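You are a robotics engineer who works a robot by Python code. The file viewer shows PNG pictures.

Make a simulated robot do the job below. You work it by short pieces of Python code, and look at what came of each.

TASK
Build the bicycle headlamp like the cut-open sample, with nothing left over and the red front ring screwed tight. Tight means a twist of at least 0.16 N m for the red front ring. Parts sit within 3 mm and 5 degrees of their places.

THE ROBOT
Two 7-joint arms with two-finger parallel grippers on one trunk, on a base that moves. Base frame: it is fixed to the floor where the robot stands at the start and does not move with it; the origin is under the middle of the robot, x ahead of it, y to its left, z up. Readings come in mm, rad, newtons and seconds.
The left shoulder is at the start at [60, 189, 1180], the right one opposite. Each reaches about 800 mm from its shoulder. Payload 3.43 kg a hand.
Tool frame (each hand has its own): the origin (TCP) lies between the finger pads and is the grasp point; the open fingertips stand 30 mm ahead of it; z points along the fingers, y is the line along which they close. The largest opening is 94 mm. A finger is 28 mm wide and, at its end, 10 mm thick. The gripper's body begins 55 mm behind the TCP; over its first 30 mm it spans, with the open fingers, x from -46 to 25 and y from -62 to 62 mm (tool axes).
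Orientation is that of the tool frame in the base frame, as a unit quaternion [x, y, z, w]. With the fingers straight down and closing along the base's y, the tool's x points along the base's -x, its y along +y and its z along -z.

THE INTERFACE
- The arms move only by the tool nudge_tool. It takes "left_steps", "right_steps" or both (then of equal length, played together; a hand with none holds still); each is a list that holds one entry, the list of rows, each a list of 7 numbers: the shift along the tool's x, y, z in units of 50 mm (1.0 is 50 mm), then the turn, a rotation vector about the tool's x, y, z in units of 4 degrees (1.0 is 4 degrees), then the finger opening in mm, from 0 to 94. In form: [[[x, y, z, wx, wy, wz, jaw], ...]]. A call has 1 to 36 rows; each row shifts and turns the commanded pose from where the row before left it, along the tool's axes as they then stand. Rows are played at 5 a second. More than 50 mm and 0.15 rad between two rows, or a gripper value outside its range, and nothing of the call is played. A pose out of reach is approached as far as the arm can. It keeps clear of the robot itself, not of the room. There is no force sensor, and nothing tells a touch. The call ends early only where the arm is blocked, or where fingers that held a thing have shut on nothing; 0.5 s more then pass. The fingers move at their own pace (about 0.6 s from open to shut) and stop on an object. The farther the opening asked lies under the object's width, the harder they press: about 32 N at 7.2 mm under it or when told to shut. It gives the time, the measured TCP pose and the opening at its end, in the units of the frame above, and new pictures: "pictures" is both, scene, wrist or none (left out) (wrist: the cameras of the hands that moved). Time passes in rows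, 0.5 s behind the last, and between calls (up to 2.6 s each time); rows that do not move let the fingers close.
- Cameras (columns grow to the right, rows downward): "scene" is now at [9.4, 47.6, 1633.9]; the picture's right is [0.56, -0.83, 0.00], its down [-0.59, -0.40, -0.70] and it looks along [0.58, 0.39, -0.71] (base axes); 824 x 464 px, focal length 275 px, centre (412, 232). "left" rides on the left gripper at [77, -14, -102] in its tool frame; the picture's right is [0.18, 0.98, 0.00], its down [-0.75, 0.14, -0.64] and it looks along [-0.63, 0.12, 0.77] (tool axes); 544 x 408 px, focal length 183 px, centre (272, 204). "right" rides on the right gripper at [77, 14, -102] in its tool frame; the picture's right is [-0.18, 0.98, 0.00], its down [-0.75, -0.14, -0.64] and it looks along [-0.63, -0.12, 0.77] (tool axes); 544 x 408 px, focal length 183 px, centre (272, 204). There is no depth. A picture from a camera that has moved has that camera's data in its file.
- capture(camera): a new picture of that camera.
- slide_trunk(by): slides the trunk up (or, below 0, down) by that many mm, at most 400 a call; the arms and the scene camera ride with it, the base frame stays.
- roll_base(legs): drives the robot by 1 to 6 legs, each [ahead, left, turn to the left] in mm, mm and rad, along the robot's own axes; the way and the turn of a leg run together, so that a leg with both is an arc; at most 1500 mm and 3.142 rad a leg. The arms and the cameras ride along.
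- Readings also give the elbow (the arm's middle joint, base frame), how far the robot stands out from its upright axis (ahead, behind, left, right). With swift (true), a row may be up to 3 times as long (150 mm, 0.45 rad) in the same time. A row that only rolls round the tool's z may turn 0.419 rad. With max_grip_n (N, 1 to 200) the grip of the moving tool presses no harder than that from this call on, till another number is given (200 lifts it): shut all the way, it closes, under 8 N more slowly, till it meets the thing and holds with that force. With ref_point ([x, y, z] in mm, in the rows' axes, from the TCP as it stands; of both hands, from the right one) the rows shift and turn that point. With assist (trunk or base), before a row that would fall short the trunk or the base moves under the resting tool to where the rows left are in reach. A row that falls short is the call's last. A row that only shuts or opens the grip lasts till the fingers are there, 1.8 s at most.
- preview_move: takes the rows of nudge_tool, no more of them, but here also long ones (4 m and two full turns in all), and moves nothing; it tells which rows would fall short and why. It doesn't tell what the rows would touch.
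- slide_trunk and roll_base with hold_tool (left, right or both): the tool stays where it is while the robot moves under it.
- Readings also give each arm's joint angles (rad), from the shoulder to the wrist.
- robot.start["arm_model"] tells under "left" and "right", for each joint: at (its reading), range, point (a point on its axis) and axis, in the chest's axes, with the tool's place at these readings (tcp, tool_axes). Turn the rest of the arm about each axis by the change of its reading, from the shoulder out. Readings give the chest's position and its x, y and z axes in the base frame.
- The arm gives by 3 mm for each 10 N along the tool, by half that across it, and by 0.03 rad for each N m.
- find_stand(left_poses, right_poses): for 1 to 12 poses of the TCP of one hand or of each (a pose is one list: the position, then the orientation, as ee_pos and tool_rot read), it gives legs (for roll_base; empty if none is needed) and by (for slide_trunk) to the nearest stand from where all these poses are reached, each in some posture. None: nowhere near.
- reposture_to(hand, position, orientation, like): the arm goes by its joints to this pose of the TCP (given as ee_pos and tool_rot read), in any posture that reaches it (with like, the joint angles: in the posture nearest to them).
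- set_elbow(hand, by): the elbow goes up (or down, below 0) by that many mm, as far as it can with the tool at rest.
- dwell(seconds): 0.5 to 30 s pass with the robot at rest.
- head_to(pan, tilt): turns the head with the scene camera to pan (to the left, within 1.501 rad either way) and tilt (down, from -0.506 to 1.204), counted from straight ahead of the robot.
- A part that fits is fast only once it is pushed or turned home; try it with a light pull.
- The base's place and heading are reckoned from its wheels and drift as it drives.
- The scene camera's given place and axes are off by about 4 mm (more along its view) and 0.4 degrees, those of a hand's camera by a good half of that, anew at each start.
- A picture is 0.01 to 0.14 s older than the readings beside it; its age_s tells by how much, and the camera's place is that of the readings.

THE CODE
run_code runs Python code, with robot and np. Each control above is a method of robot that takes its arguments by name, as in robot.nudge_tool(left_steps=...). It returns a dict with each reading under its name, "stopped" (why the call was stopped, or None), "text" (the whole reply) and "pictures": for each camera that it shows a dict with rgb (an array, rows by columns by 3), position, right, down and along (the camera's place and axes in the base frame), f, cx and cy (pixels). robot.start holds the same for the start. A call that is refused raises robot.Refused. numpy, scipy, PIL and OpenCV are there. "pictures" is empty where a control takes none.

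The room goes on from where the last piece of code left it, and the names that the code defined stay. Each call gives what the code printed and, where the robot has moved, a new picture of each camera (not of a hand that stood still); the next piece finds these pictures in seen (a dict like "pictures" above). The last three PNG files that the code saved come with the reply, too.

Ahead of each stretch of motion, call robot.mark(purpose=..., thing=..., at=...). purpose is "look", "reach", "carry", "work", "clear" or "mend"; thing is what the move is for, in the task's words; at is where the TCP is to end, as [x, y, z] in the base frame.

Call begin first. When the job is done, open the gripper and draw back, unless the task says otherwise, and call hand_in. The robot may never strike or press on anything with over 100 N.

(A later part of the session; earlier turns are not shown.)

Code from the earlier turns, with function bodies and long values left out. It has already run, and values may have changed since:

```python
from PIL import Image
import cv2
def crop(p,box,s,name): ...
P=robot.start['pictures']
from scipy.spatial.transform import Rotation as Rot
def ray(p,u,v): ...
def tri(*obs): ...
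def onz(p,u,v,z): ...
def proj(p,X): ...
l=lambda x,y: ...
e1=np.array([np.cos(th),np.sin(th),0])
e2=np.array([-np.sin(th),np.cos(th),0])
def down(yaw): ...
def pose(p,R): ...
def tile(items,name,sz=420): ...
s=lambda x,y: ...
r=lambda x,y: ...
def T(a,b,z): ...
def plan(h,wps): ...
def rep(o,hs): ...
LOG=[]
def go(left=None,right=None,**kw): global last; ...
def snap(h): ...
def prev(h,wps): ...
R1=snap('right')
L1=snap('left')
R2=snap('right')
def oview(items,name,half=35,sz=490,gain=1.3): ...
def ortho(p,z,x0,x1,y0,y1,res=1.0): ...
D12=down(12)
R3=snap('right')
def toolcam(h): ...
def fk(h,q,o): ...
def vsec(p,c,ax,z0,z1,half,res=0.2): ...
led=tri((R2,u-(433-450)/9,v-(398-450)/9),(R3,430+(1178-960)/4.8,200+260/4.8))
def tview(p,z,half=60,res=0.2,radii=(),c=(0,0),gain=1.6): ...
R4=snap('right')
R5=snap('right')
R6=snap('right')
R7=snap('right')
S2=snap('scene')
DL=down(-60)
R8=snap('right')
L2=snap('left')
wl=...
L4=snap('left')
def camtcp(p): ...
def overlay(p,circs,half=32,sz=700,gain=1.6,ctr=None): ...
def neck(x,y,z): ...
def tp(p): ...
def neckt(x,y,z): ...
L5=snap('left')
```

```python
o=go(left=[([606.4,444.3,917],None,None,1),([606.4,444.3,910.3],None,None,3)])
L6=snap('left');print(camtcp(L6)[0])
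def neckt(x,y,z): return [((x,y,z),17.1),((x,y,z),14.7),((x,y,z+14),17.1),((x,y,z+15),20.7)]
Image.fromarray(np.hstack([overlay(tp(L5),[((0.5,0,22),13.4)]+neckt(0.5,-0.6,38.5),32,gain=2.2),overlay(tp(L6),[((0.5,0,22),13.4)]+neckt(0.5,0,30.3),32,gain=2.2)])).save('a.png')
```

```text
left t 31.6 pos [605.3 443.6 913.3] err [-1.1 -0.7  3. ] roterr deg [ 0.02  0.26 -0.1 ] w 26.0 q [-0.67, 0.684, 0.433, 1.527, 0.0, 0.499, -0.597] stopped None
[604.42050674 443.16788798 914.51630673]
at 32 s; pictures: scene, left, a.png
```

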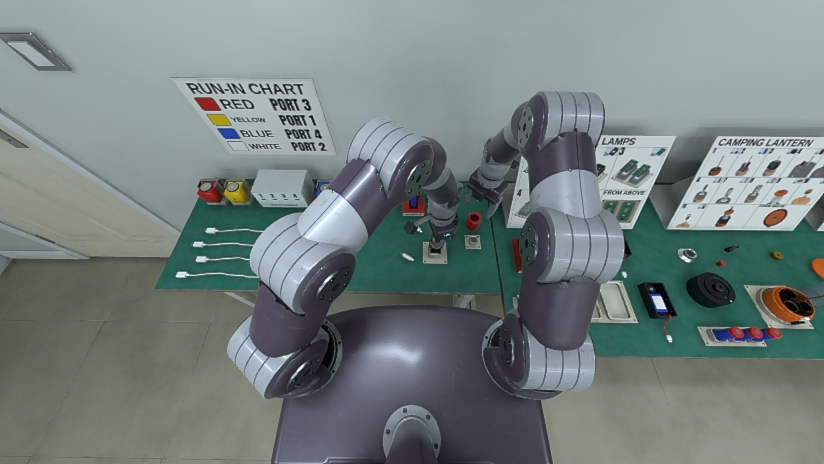

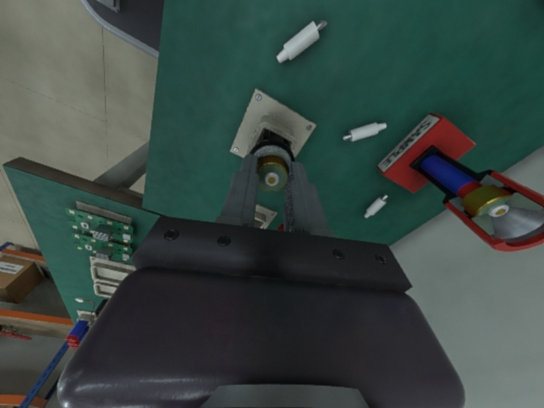

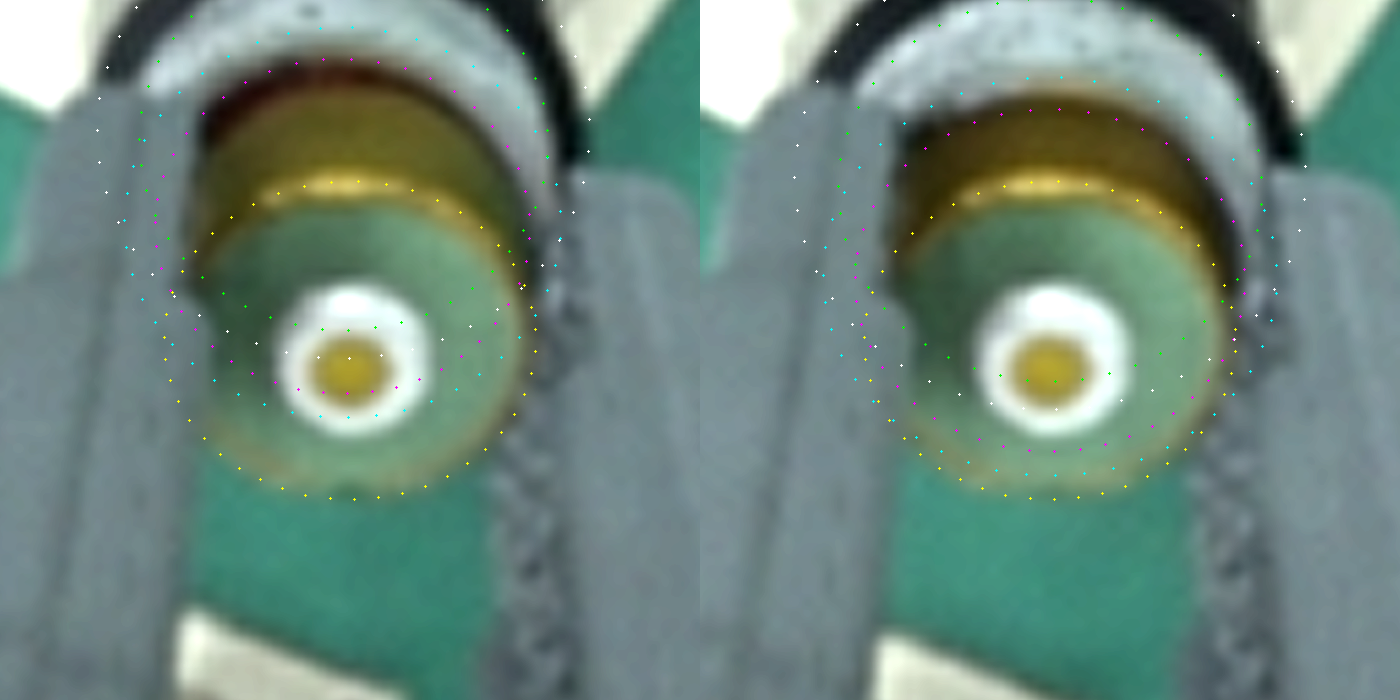

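```python
robot.mark(purpose='clear',thing='LED module',at=[606.4,444.3,935])
o=go(left=[([606.4,444.3,912.5],None,44,1),(None,None,44,2),([606.4,444.3,935],None,48,2)])
L7=snap('left');c=camtcp(L7)[0];print(c)
z=c[2]-881
Image.fromarray(np.hstack([overlay(tp(L7),[((0.5,0,z-10),13.4)]+neckt(0.5,0,z),32,gain=1.8),vsec(L5,led[0],e2,820,960,40)])).save('a.png')
print(tri((R1,320.2,172.2),(R2,397,122.5),(L1,141.5,175)))
oview([(p,[692.2,689.6,819],[16]) for p in (L1,R1,R2,R5,R6,R7)],'b.png')
```

```text
left t 33.1 pos [605.4 443.2 933.8] err [-1.  -1.1 -1.2] roterr deg [ 0.23  0.4  -0.26] w 48.4 q [-0.672, 0.635, 0.417, 1.548, 0.0, 0.543, -0.597] stopped None
[604.81862283 442.73858594 936.39799899]
(array([692.2, 689.6, 816.3]), [1.0, 0.7, 0.4])
at 33 s; pictures: scene, left, a.png, b.png
```

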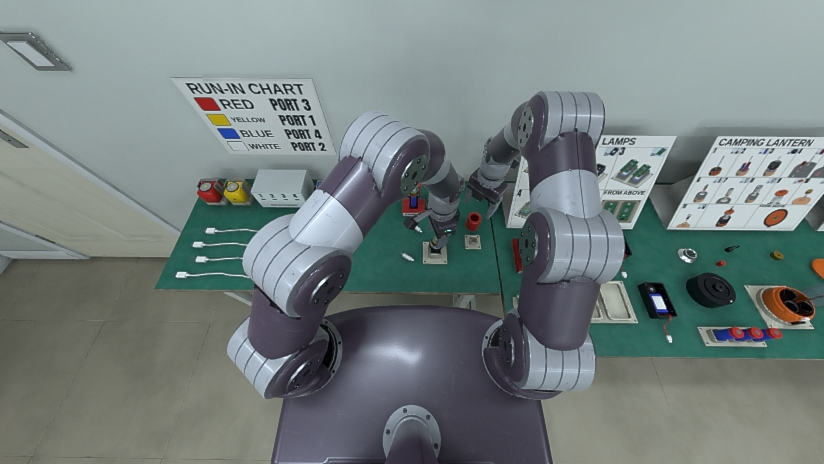

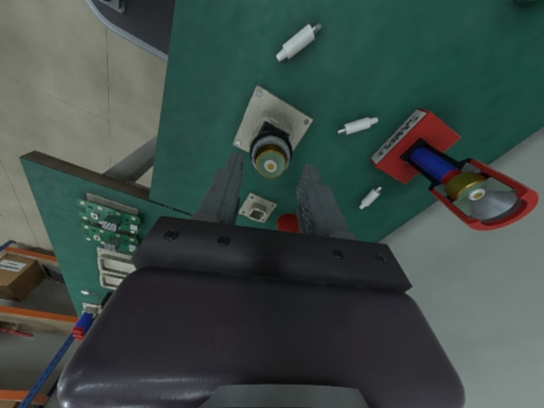

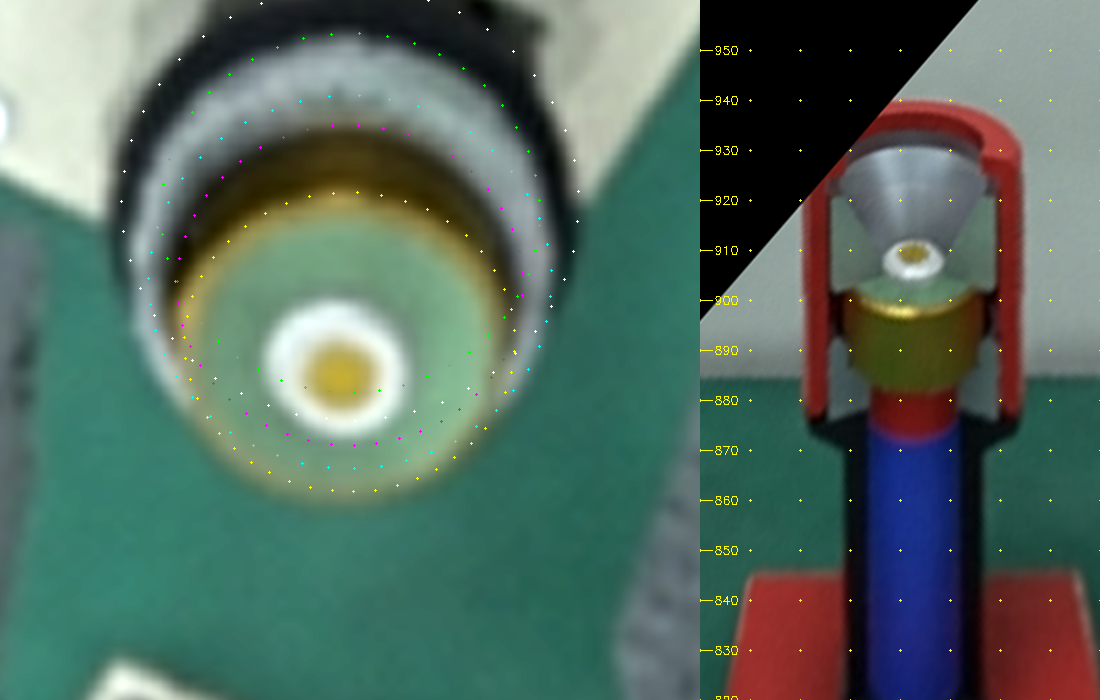

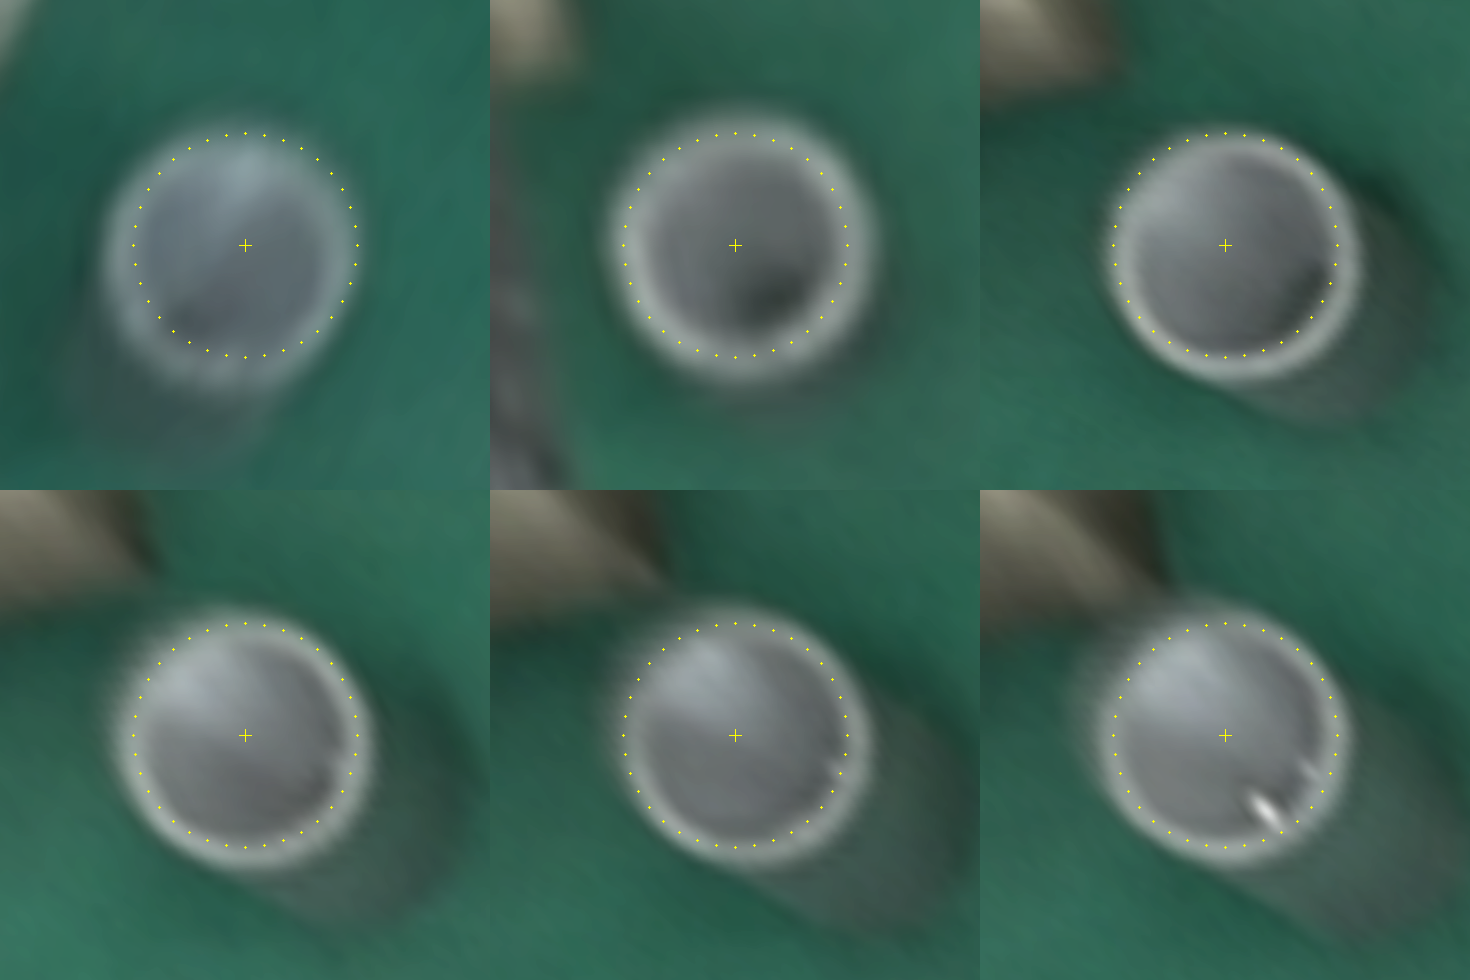

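```python
def avg(h,n=6):
    p=snap(h);p['rgb']=np.mean([robot.capture(camera=h)['pictures'][h]['rgb'] for i in range(n)],0).round().astype(np.uint8);return p
L7a=avg('left')
c=led[0]-2.5*e2
Image.fromarray(np.hstack([vsec(p,c,e2,865,950,30,0.09) for p in (L7a,L4)])).save('a.png')
Image.fromarray(np.hstack([vsec(p,led[0],e2,865,950,32,0.09) for p in (R3,R4)])).save('b.png')
```

```text
at 33 s; pictures: a.png, b.png
```

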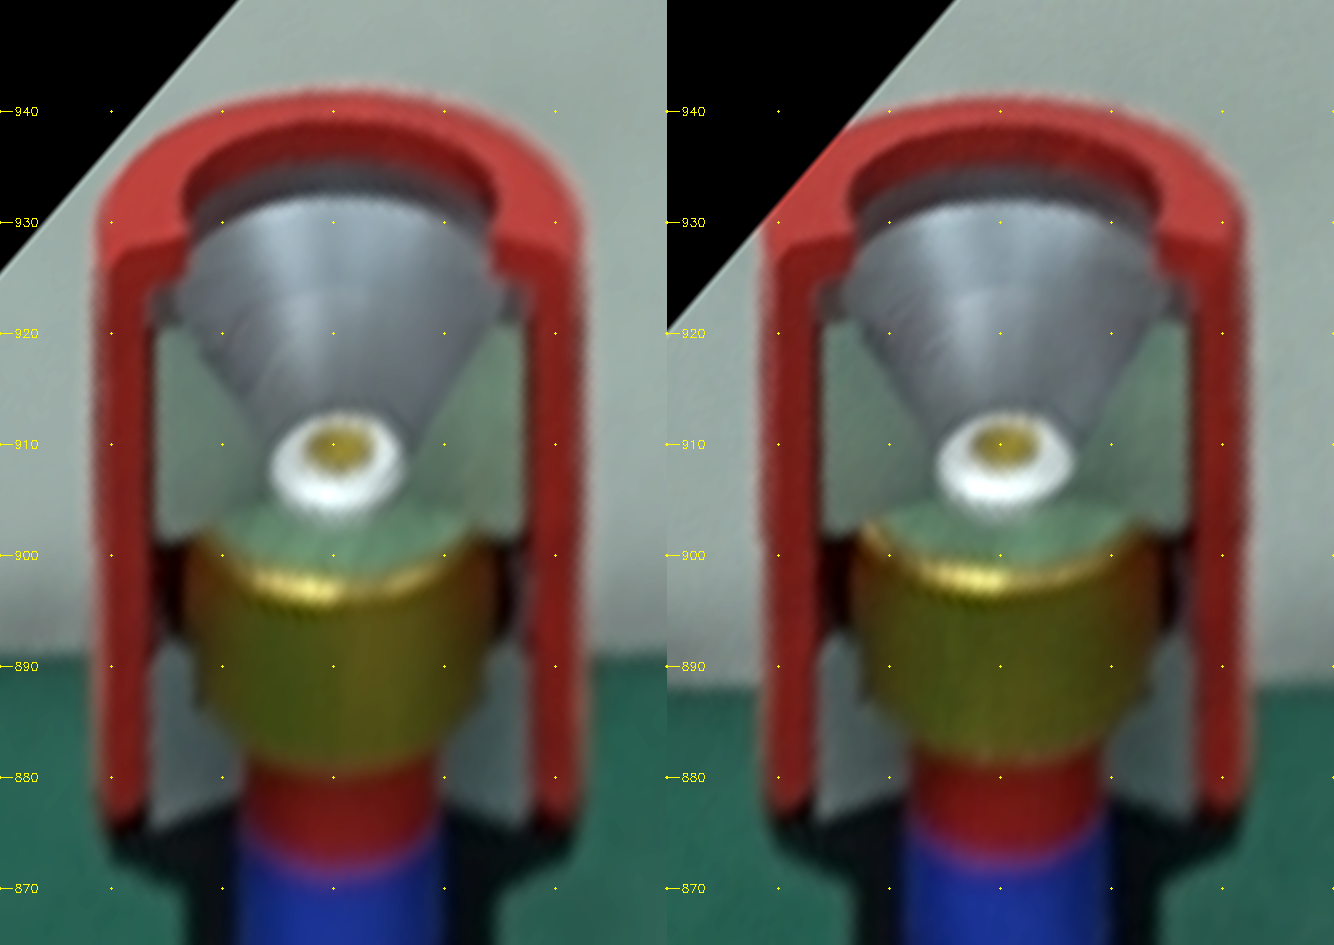

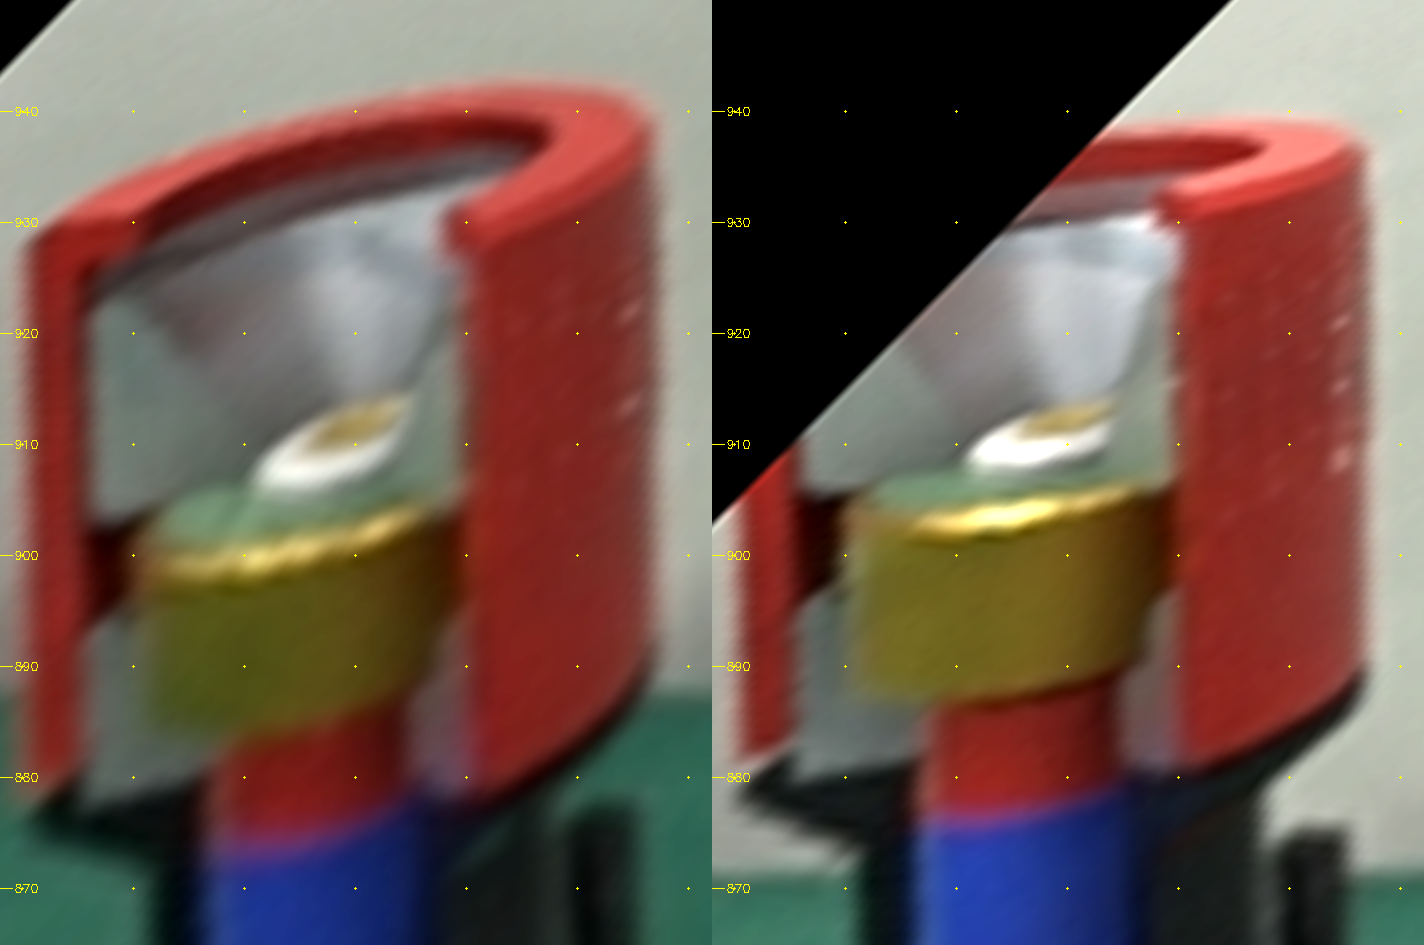

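```python
w=tri((R2,441,172),(R5,465,232))[0];print('white lamp top',w,w@e1,w@e2)
wl=[([615,490,955],down(-45),54,2),([680,665,935],D12,56,7),([693.5,690.5,882],D12,56,3)]
prev('left',wl)
robot.mark(purpose='reach',thing='reflector',at=[692,689.5,882])
o=go(left=wl)
L8=avg('left');print(camtcp(L8)[0])
oview([(p,[692.2,689.6,820],[16.8]) for p in (L8,R5,R2)],'a.png',gain=1.6)
crop(L8,(215,105,330,200),9,'b.png')
```

```text
white lamp top [731.5 745.  885.2] 870.4091795960095 576.6325607134943
every row is in reach
left t 36.7 pos [693.3 688.7 882.4] err [-0.2 -1.8  0.4] roterr deg [ 0.11  0.01 -0.29] w 57.4 q [-0.086, 0.897, 0.367, 1.286, -0.002, 0.588, 0.075] stopped None
[692.91869448 688.39527551 883.64590348]
at 37 s; pictures: scene, left, a.png, b.png
```

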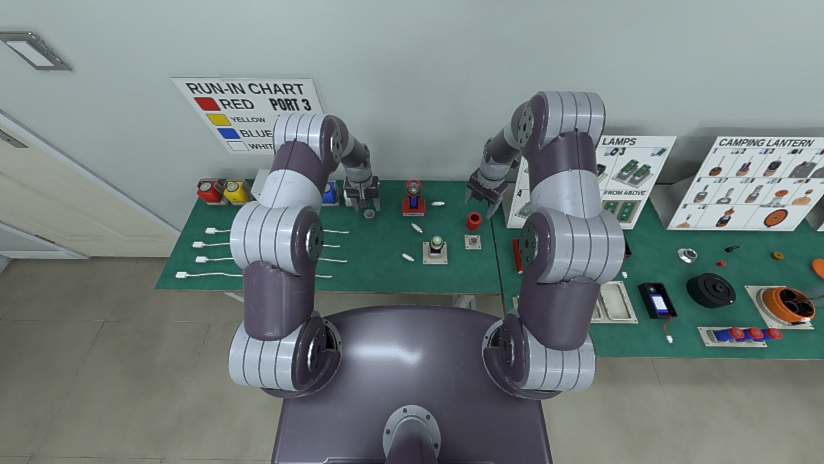

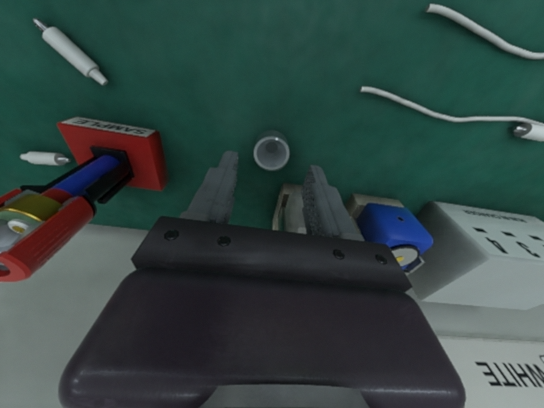

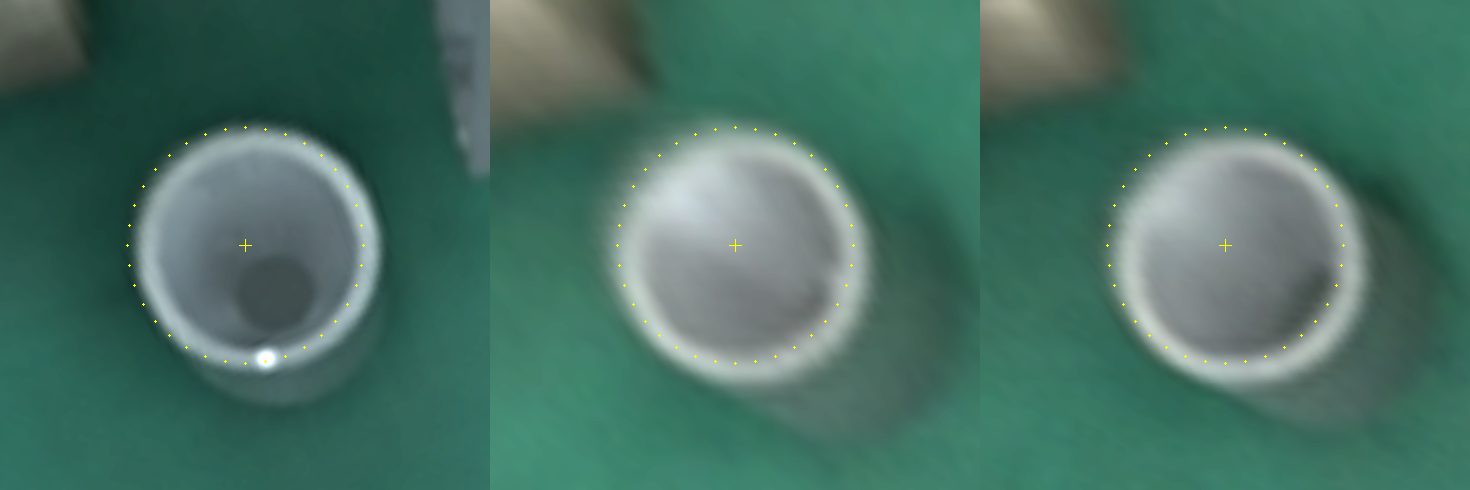

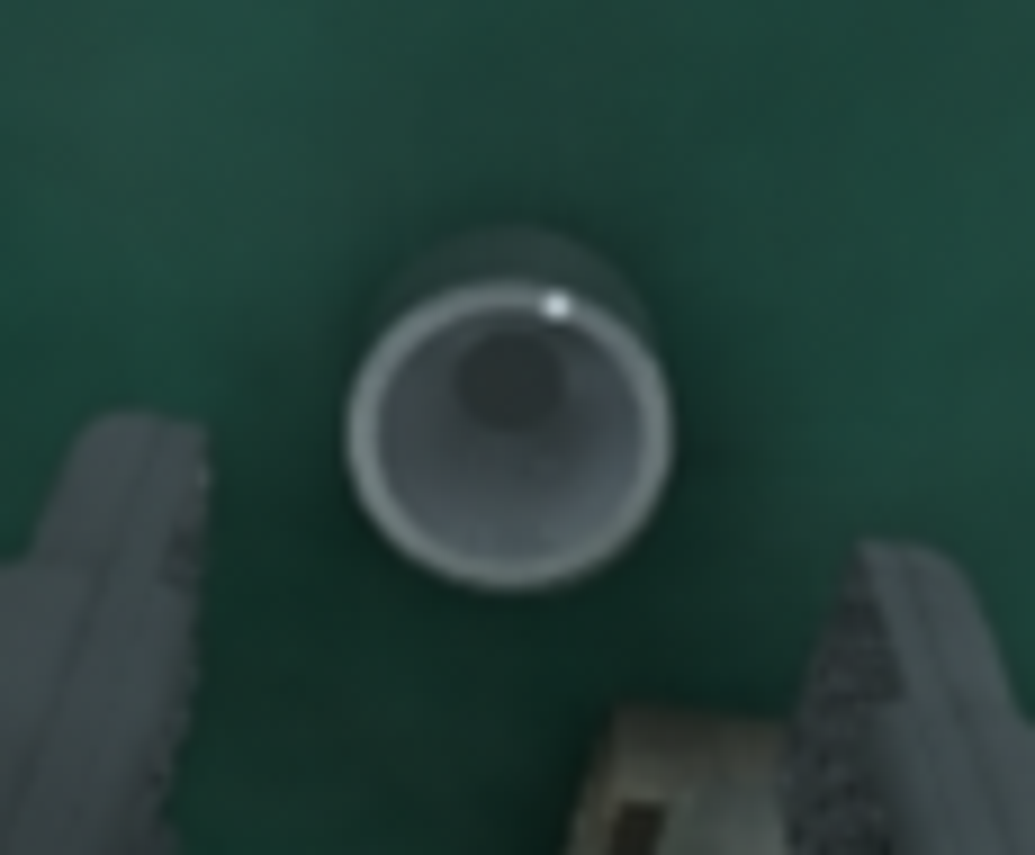

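```python
b=tri((L2,515,252),(L8,404,258),(R2,508,163),(R5,529,227));print('blue lens',b,b[0]@e1,b[0]@e2)
w=tri((R2,441,173),(R5,465,232),(R6,486,246),(R7,505,266),(P['scene'],330+298/7,165+165/7));print('white lens',w,w[0]@e1,w[0]@e2)
tile([(S2,(345,195),35),(R2,(435,160),60),(R5,(455,215),60),(R7,(480,240),64),(L2,(480,220),64),(L8,(380,230),60)],'a.png',480)
```

```text
blue lens (array([720.6, 843.4, 878.3]), [2.2, 1.9, 0.2, 2.9]) 880.2058811244787 675.1485220556143
white lens (array([738.7, 753.3, 882.3]), [2.4, 2.8, 2.9, 1.7, 9.2]) 879.1775093550805 583.2542216256969
at 37 s; pictures: a.png
```

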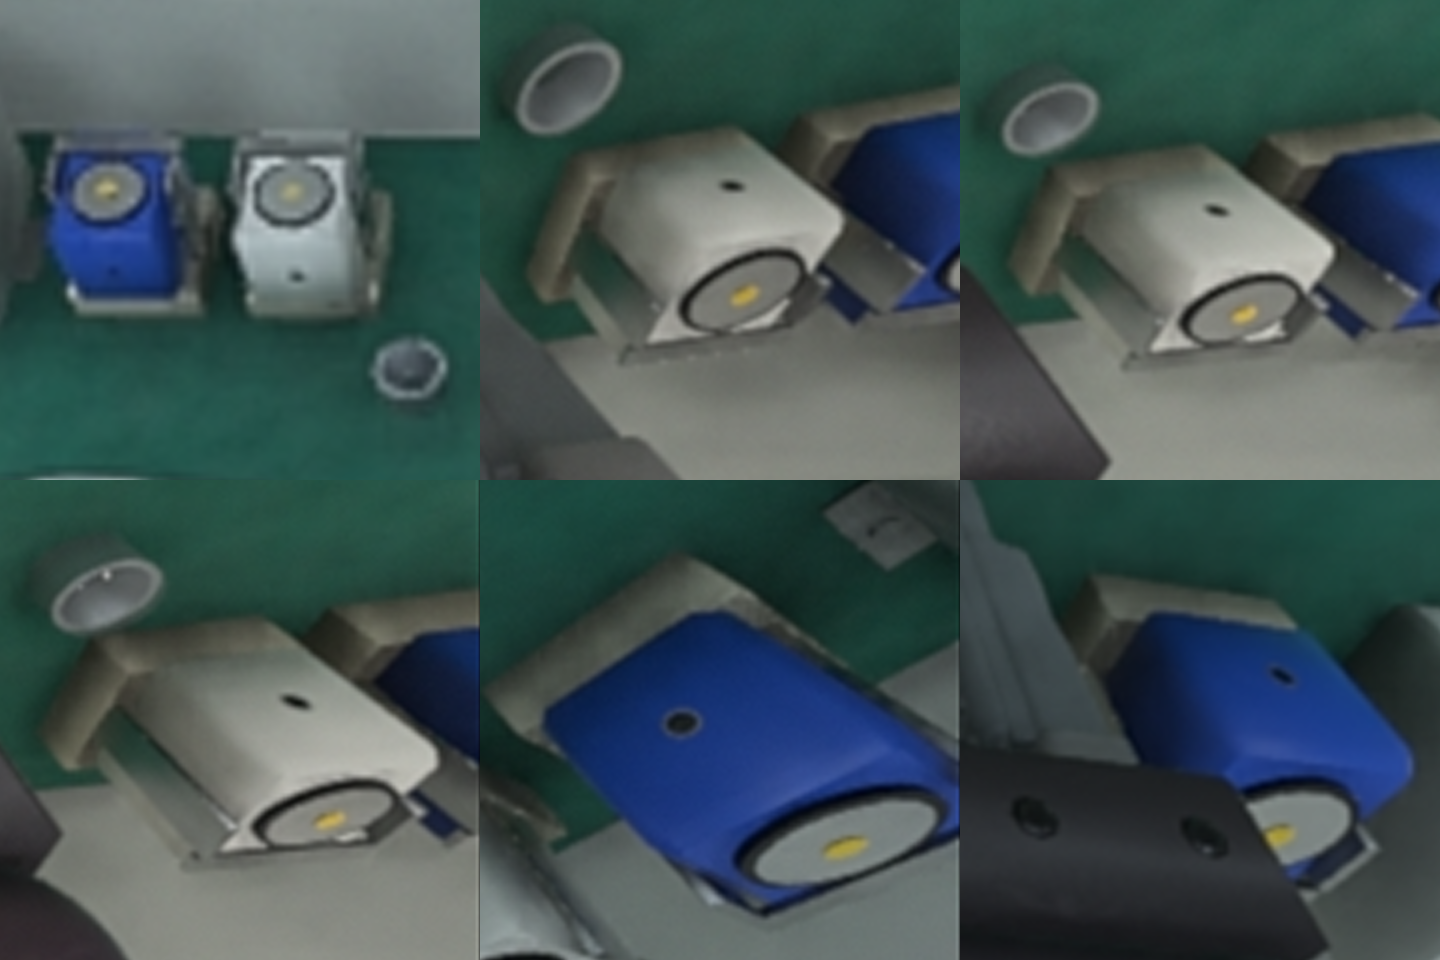

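```python
robot.mark(purpose='reach',thing='reflector',at=[692,687.7,838])
o=go(left=[([692.6,689.7,855],None,50,2),([692.6,689.7,837],None,48,2),(None,None,0,1)],max_grip_n=18)
L9=avg('left');print(camtcp(L9)[0])
Image.fromarray(np.hstack([tview(L9,18,42,0.12,[17],gain=2.2)[:700],overlay(tp(L9),[((0,0,18),16.8),((0,0,37),16.8),((0,0,37),6.3)],36,gain=2.4)])).save('a.png')
```

```text
left t 38.9 pos [691.6 687.1 837.1] err [-1.  -2.6  0.1] roterr deg [ 0.11  0.01 -0.29] w 33.9 q [-0.089, 1.011, 0.379, 1.215, -0.003, 0.538, 0.08] stopped None
[693.66059361 686.611147   837.46063374]
at 39 s; pictures: scene, left, a.png
```

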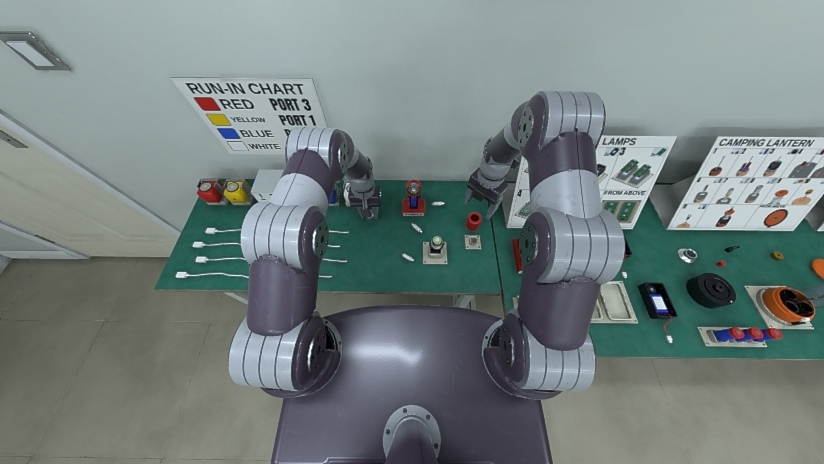

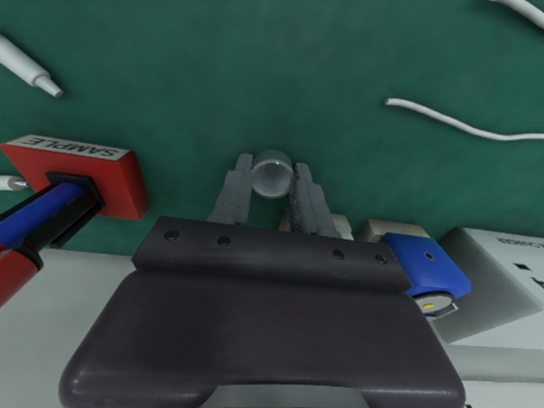

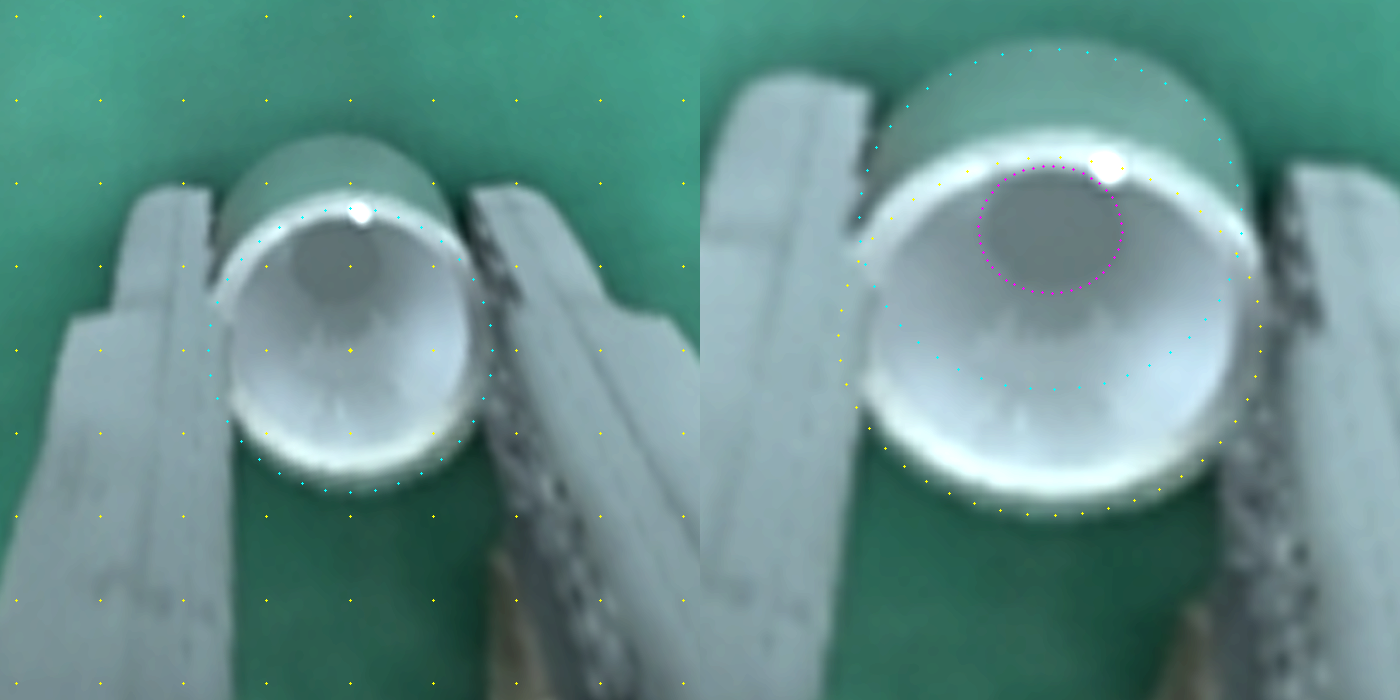

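```python
wl=[([692.6,689.7,865],None,None,2),([675,670,930],D12,None,2),([615,490,960],down(-48),None,7),([606.6,444,940],DL,None,3)]
prev('left',wl)
robot.mark(purpose='carry',thing='reflector',at=[605,443,929])
o=go(left=wl)
L10=avg('left');c=camtcp(L10)[0];print(c)
Image.fromarray(np.hstack([overlay(tp(L7a),[((0.5,0,45),13.4)]+neckt(0.5,0,55),36,gain=2.2,ctr=(272,165)),overlay(tp(L10),[((0.5,0,50),13.4)]+neckt(0.5,0,60)+[((1,0,19.5),17.2),((1,0,37),17.2)],36,gain=2.2,ctr=(272,165))])).save('a.png')
```

```text
every row is in reach
left t 42.3 pos [606.1 443.1 938.1] err [-0.5 -0.9 -1.9] roterr deg [-0.14  0.21 -0.16] w 33.8 q [-0.672, 0.616, 0.44, 1.532, 0.003, 0.553, -0.599] stopped None
[606.67825382 441.96930569 938.88581829]
at 42 s; pictures: scene, left, a.png
```

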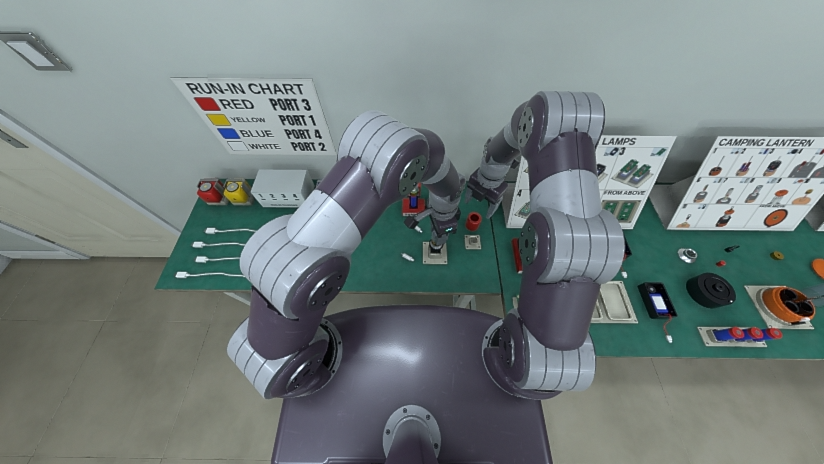

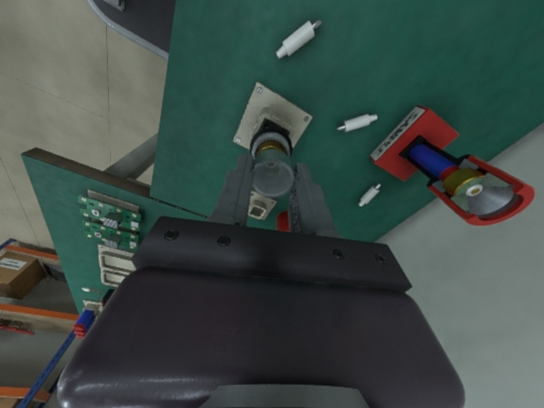

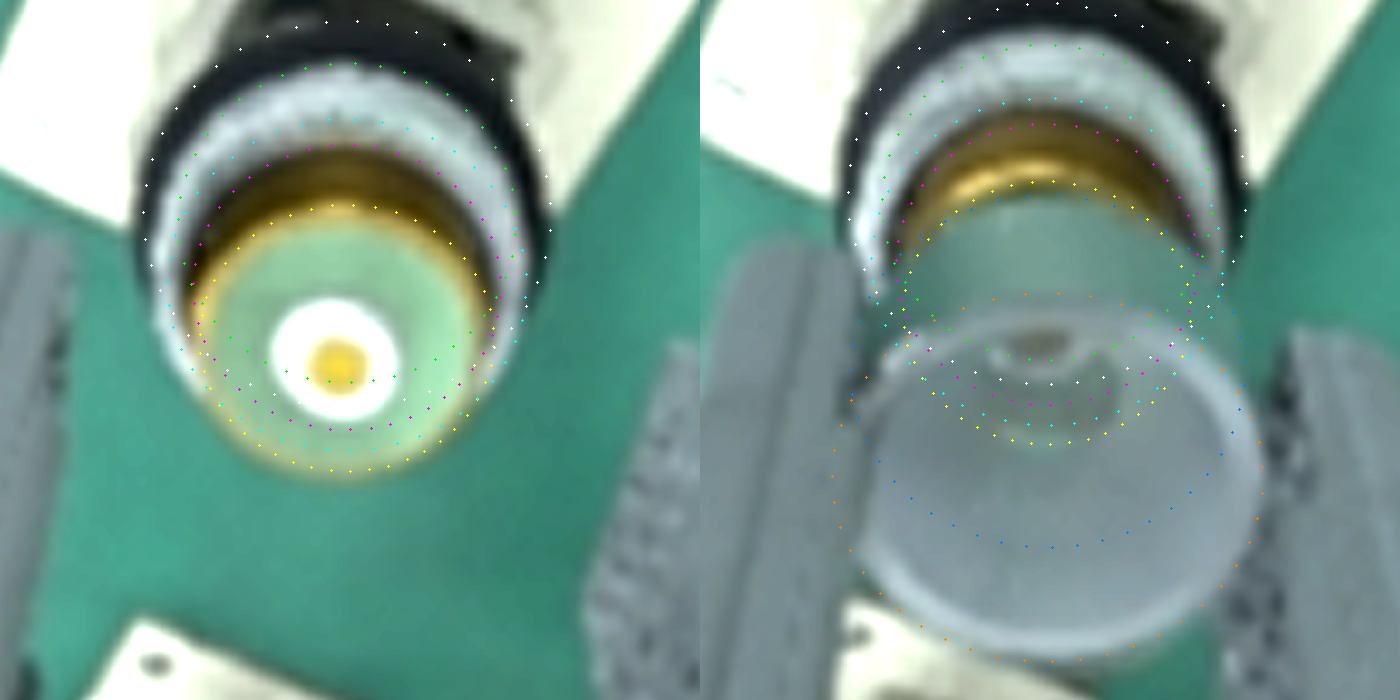

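```python
o=go(left=[([604.8,445.3,937],None,None,1),([604.8,445.3,934],None,None,1)])
L11=avg('left');c=camtcp(L11)[0];print(c)
Image.fromarray(np.hstack([overlay(tp(L7a),[((0.5,0,45),13.4)]+neckt(0.5,0,55),36,gain=2.2,ctr=(272,165)),overlay(tp(L11),[((0.5,0,38),6.3)]+neckt(0.9,0,52.4)+[((0.5,0,19.5),17.2),((0.5,0,38),17.2)],36,gain=2.4,ctr=(272,165))])).save('a.png')
```

```text
left t 43.5 pos [604.4 443.3 934. ] err [-0.4 -2.   0. ] roterr deg [-0.08  0.31  0.1 ] w 33.8 q [-0.672, 0.621, 0.447, 1.534, 0.003, 0.538, -0.599] stopped None
[605.29729463 441.87438541 935.31063179]
at 44 s; pictures: scene, left, a.png
```

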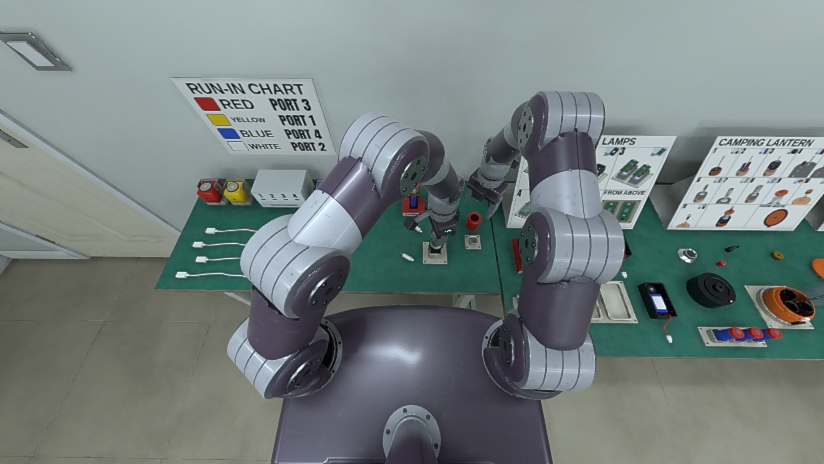

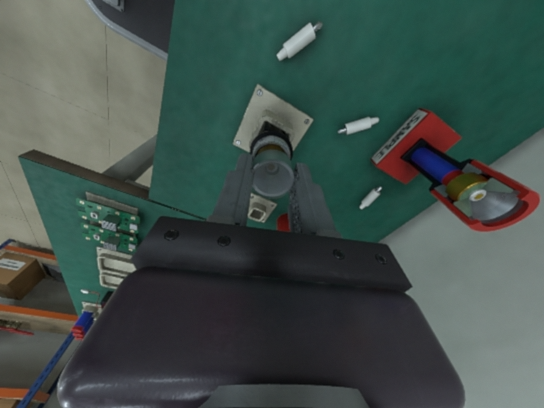

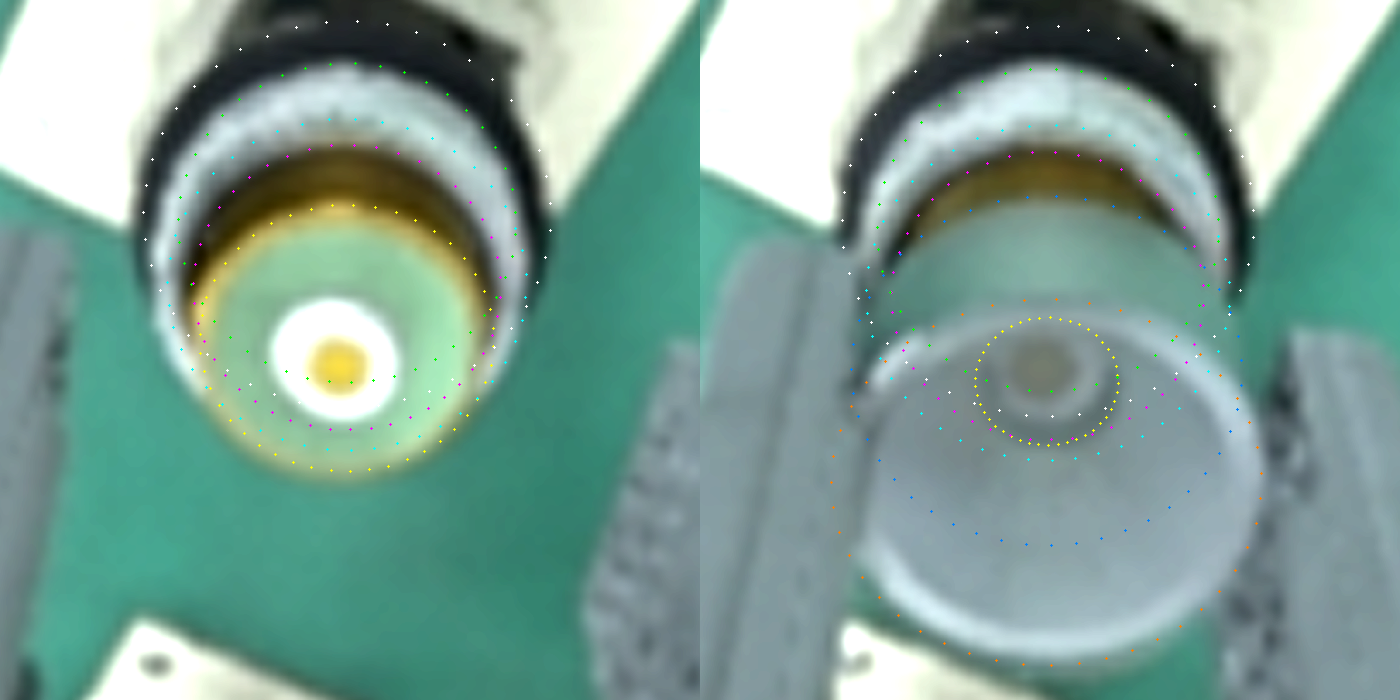

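```python
o=go(left=[([604.3,445.4,932],None,None,1),([604.3,445.4,926.8],None,None,3)])
L12=avg('left');c=camtcp(L12)[0];print(c)
Image.fromarray(np.hstack([overlay(tp(L11),[((0.5,0,38),6.3),((0.5,0,19.5),17.2)],36,gain=2.4,ctr=(272,165)),overlay(tp(L12),[((0.5,0,38),6.3),((0.5,0,19.5),17.2)]+neckt(0.7,0,47),36,gain=2.4,ctr=(272,165))])).save('a.png')
```

```text
left t 44.8 pos [603.5 444.4 928.4] err [-0.8 -1.   1.6] roterr deg [-0.26  0.02 -0.  ] w 33.8 q [-0.67, 0.628, 0.456, 1.536, 0.005, 0.517, -0.599] stopped None
[603.40724835 442.77928879 927.94307278]
at 45 s; pictures: scene, left, a.png
```

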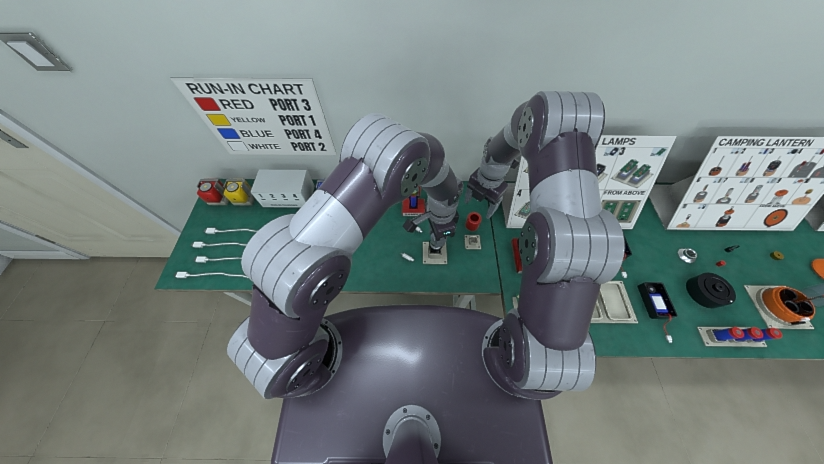

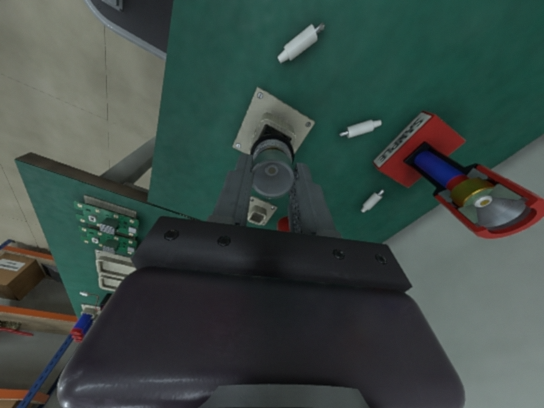

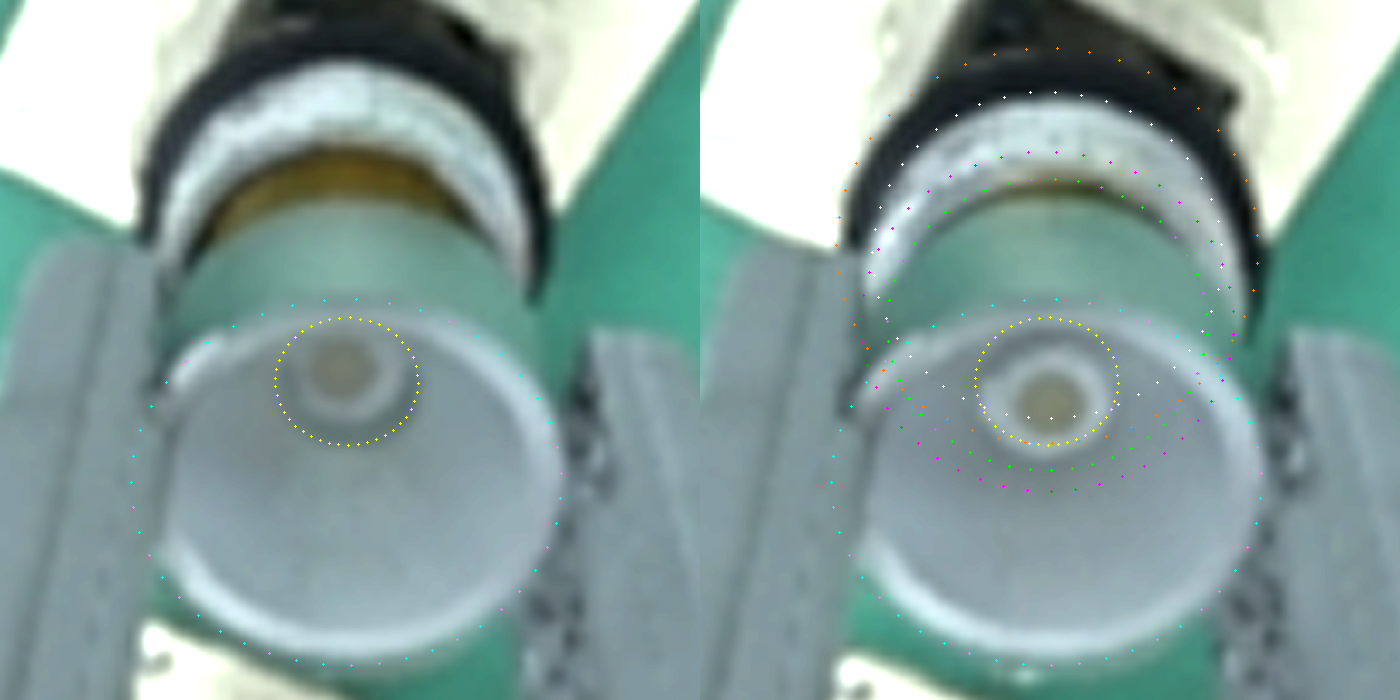

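```python
robot.mark(purpose='clear',thing='reflector',at=[604,444,952])
o=go(left=[(None,None,58,1),([604.3,445.4,951],None,62,3)])
L13=avg('left');c=camtcp(L13)[0];print(c);z=c[2]-881
Image.fromarray(np.hstack([overlay(tp(L13),[((0.5,0,z-29),17.2),((0.5,0,z-10),17.2)]+neckt(0.5,0,z)[2:],30,gain=2.2),overlay(R8,[((734.6,339.4,849),21.5),((734.6,339.4,849),13.7),((734.6,339.4,799),21.5)],36,gain=2.2)])).save('a.png')
```

```text
left t 46.2 pos [603.8 445.  951.5] err [-0.5 -0.4  0.5] roterr deg [-0.04  0.16 -0.  ] w 61.7 q [-0.67, 0.578, 0.438, 1.56, 0.003, 0.565, -0.6] stopped None
[603.13572541 445.06443902 950.59045747]
at 46 s; pictures: scene, left, a.png
```

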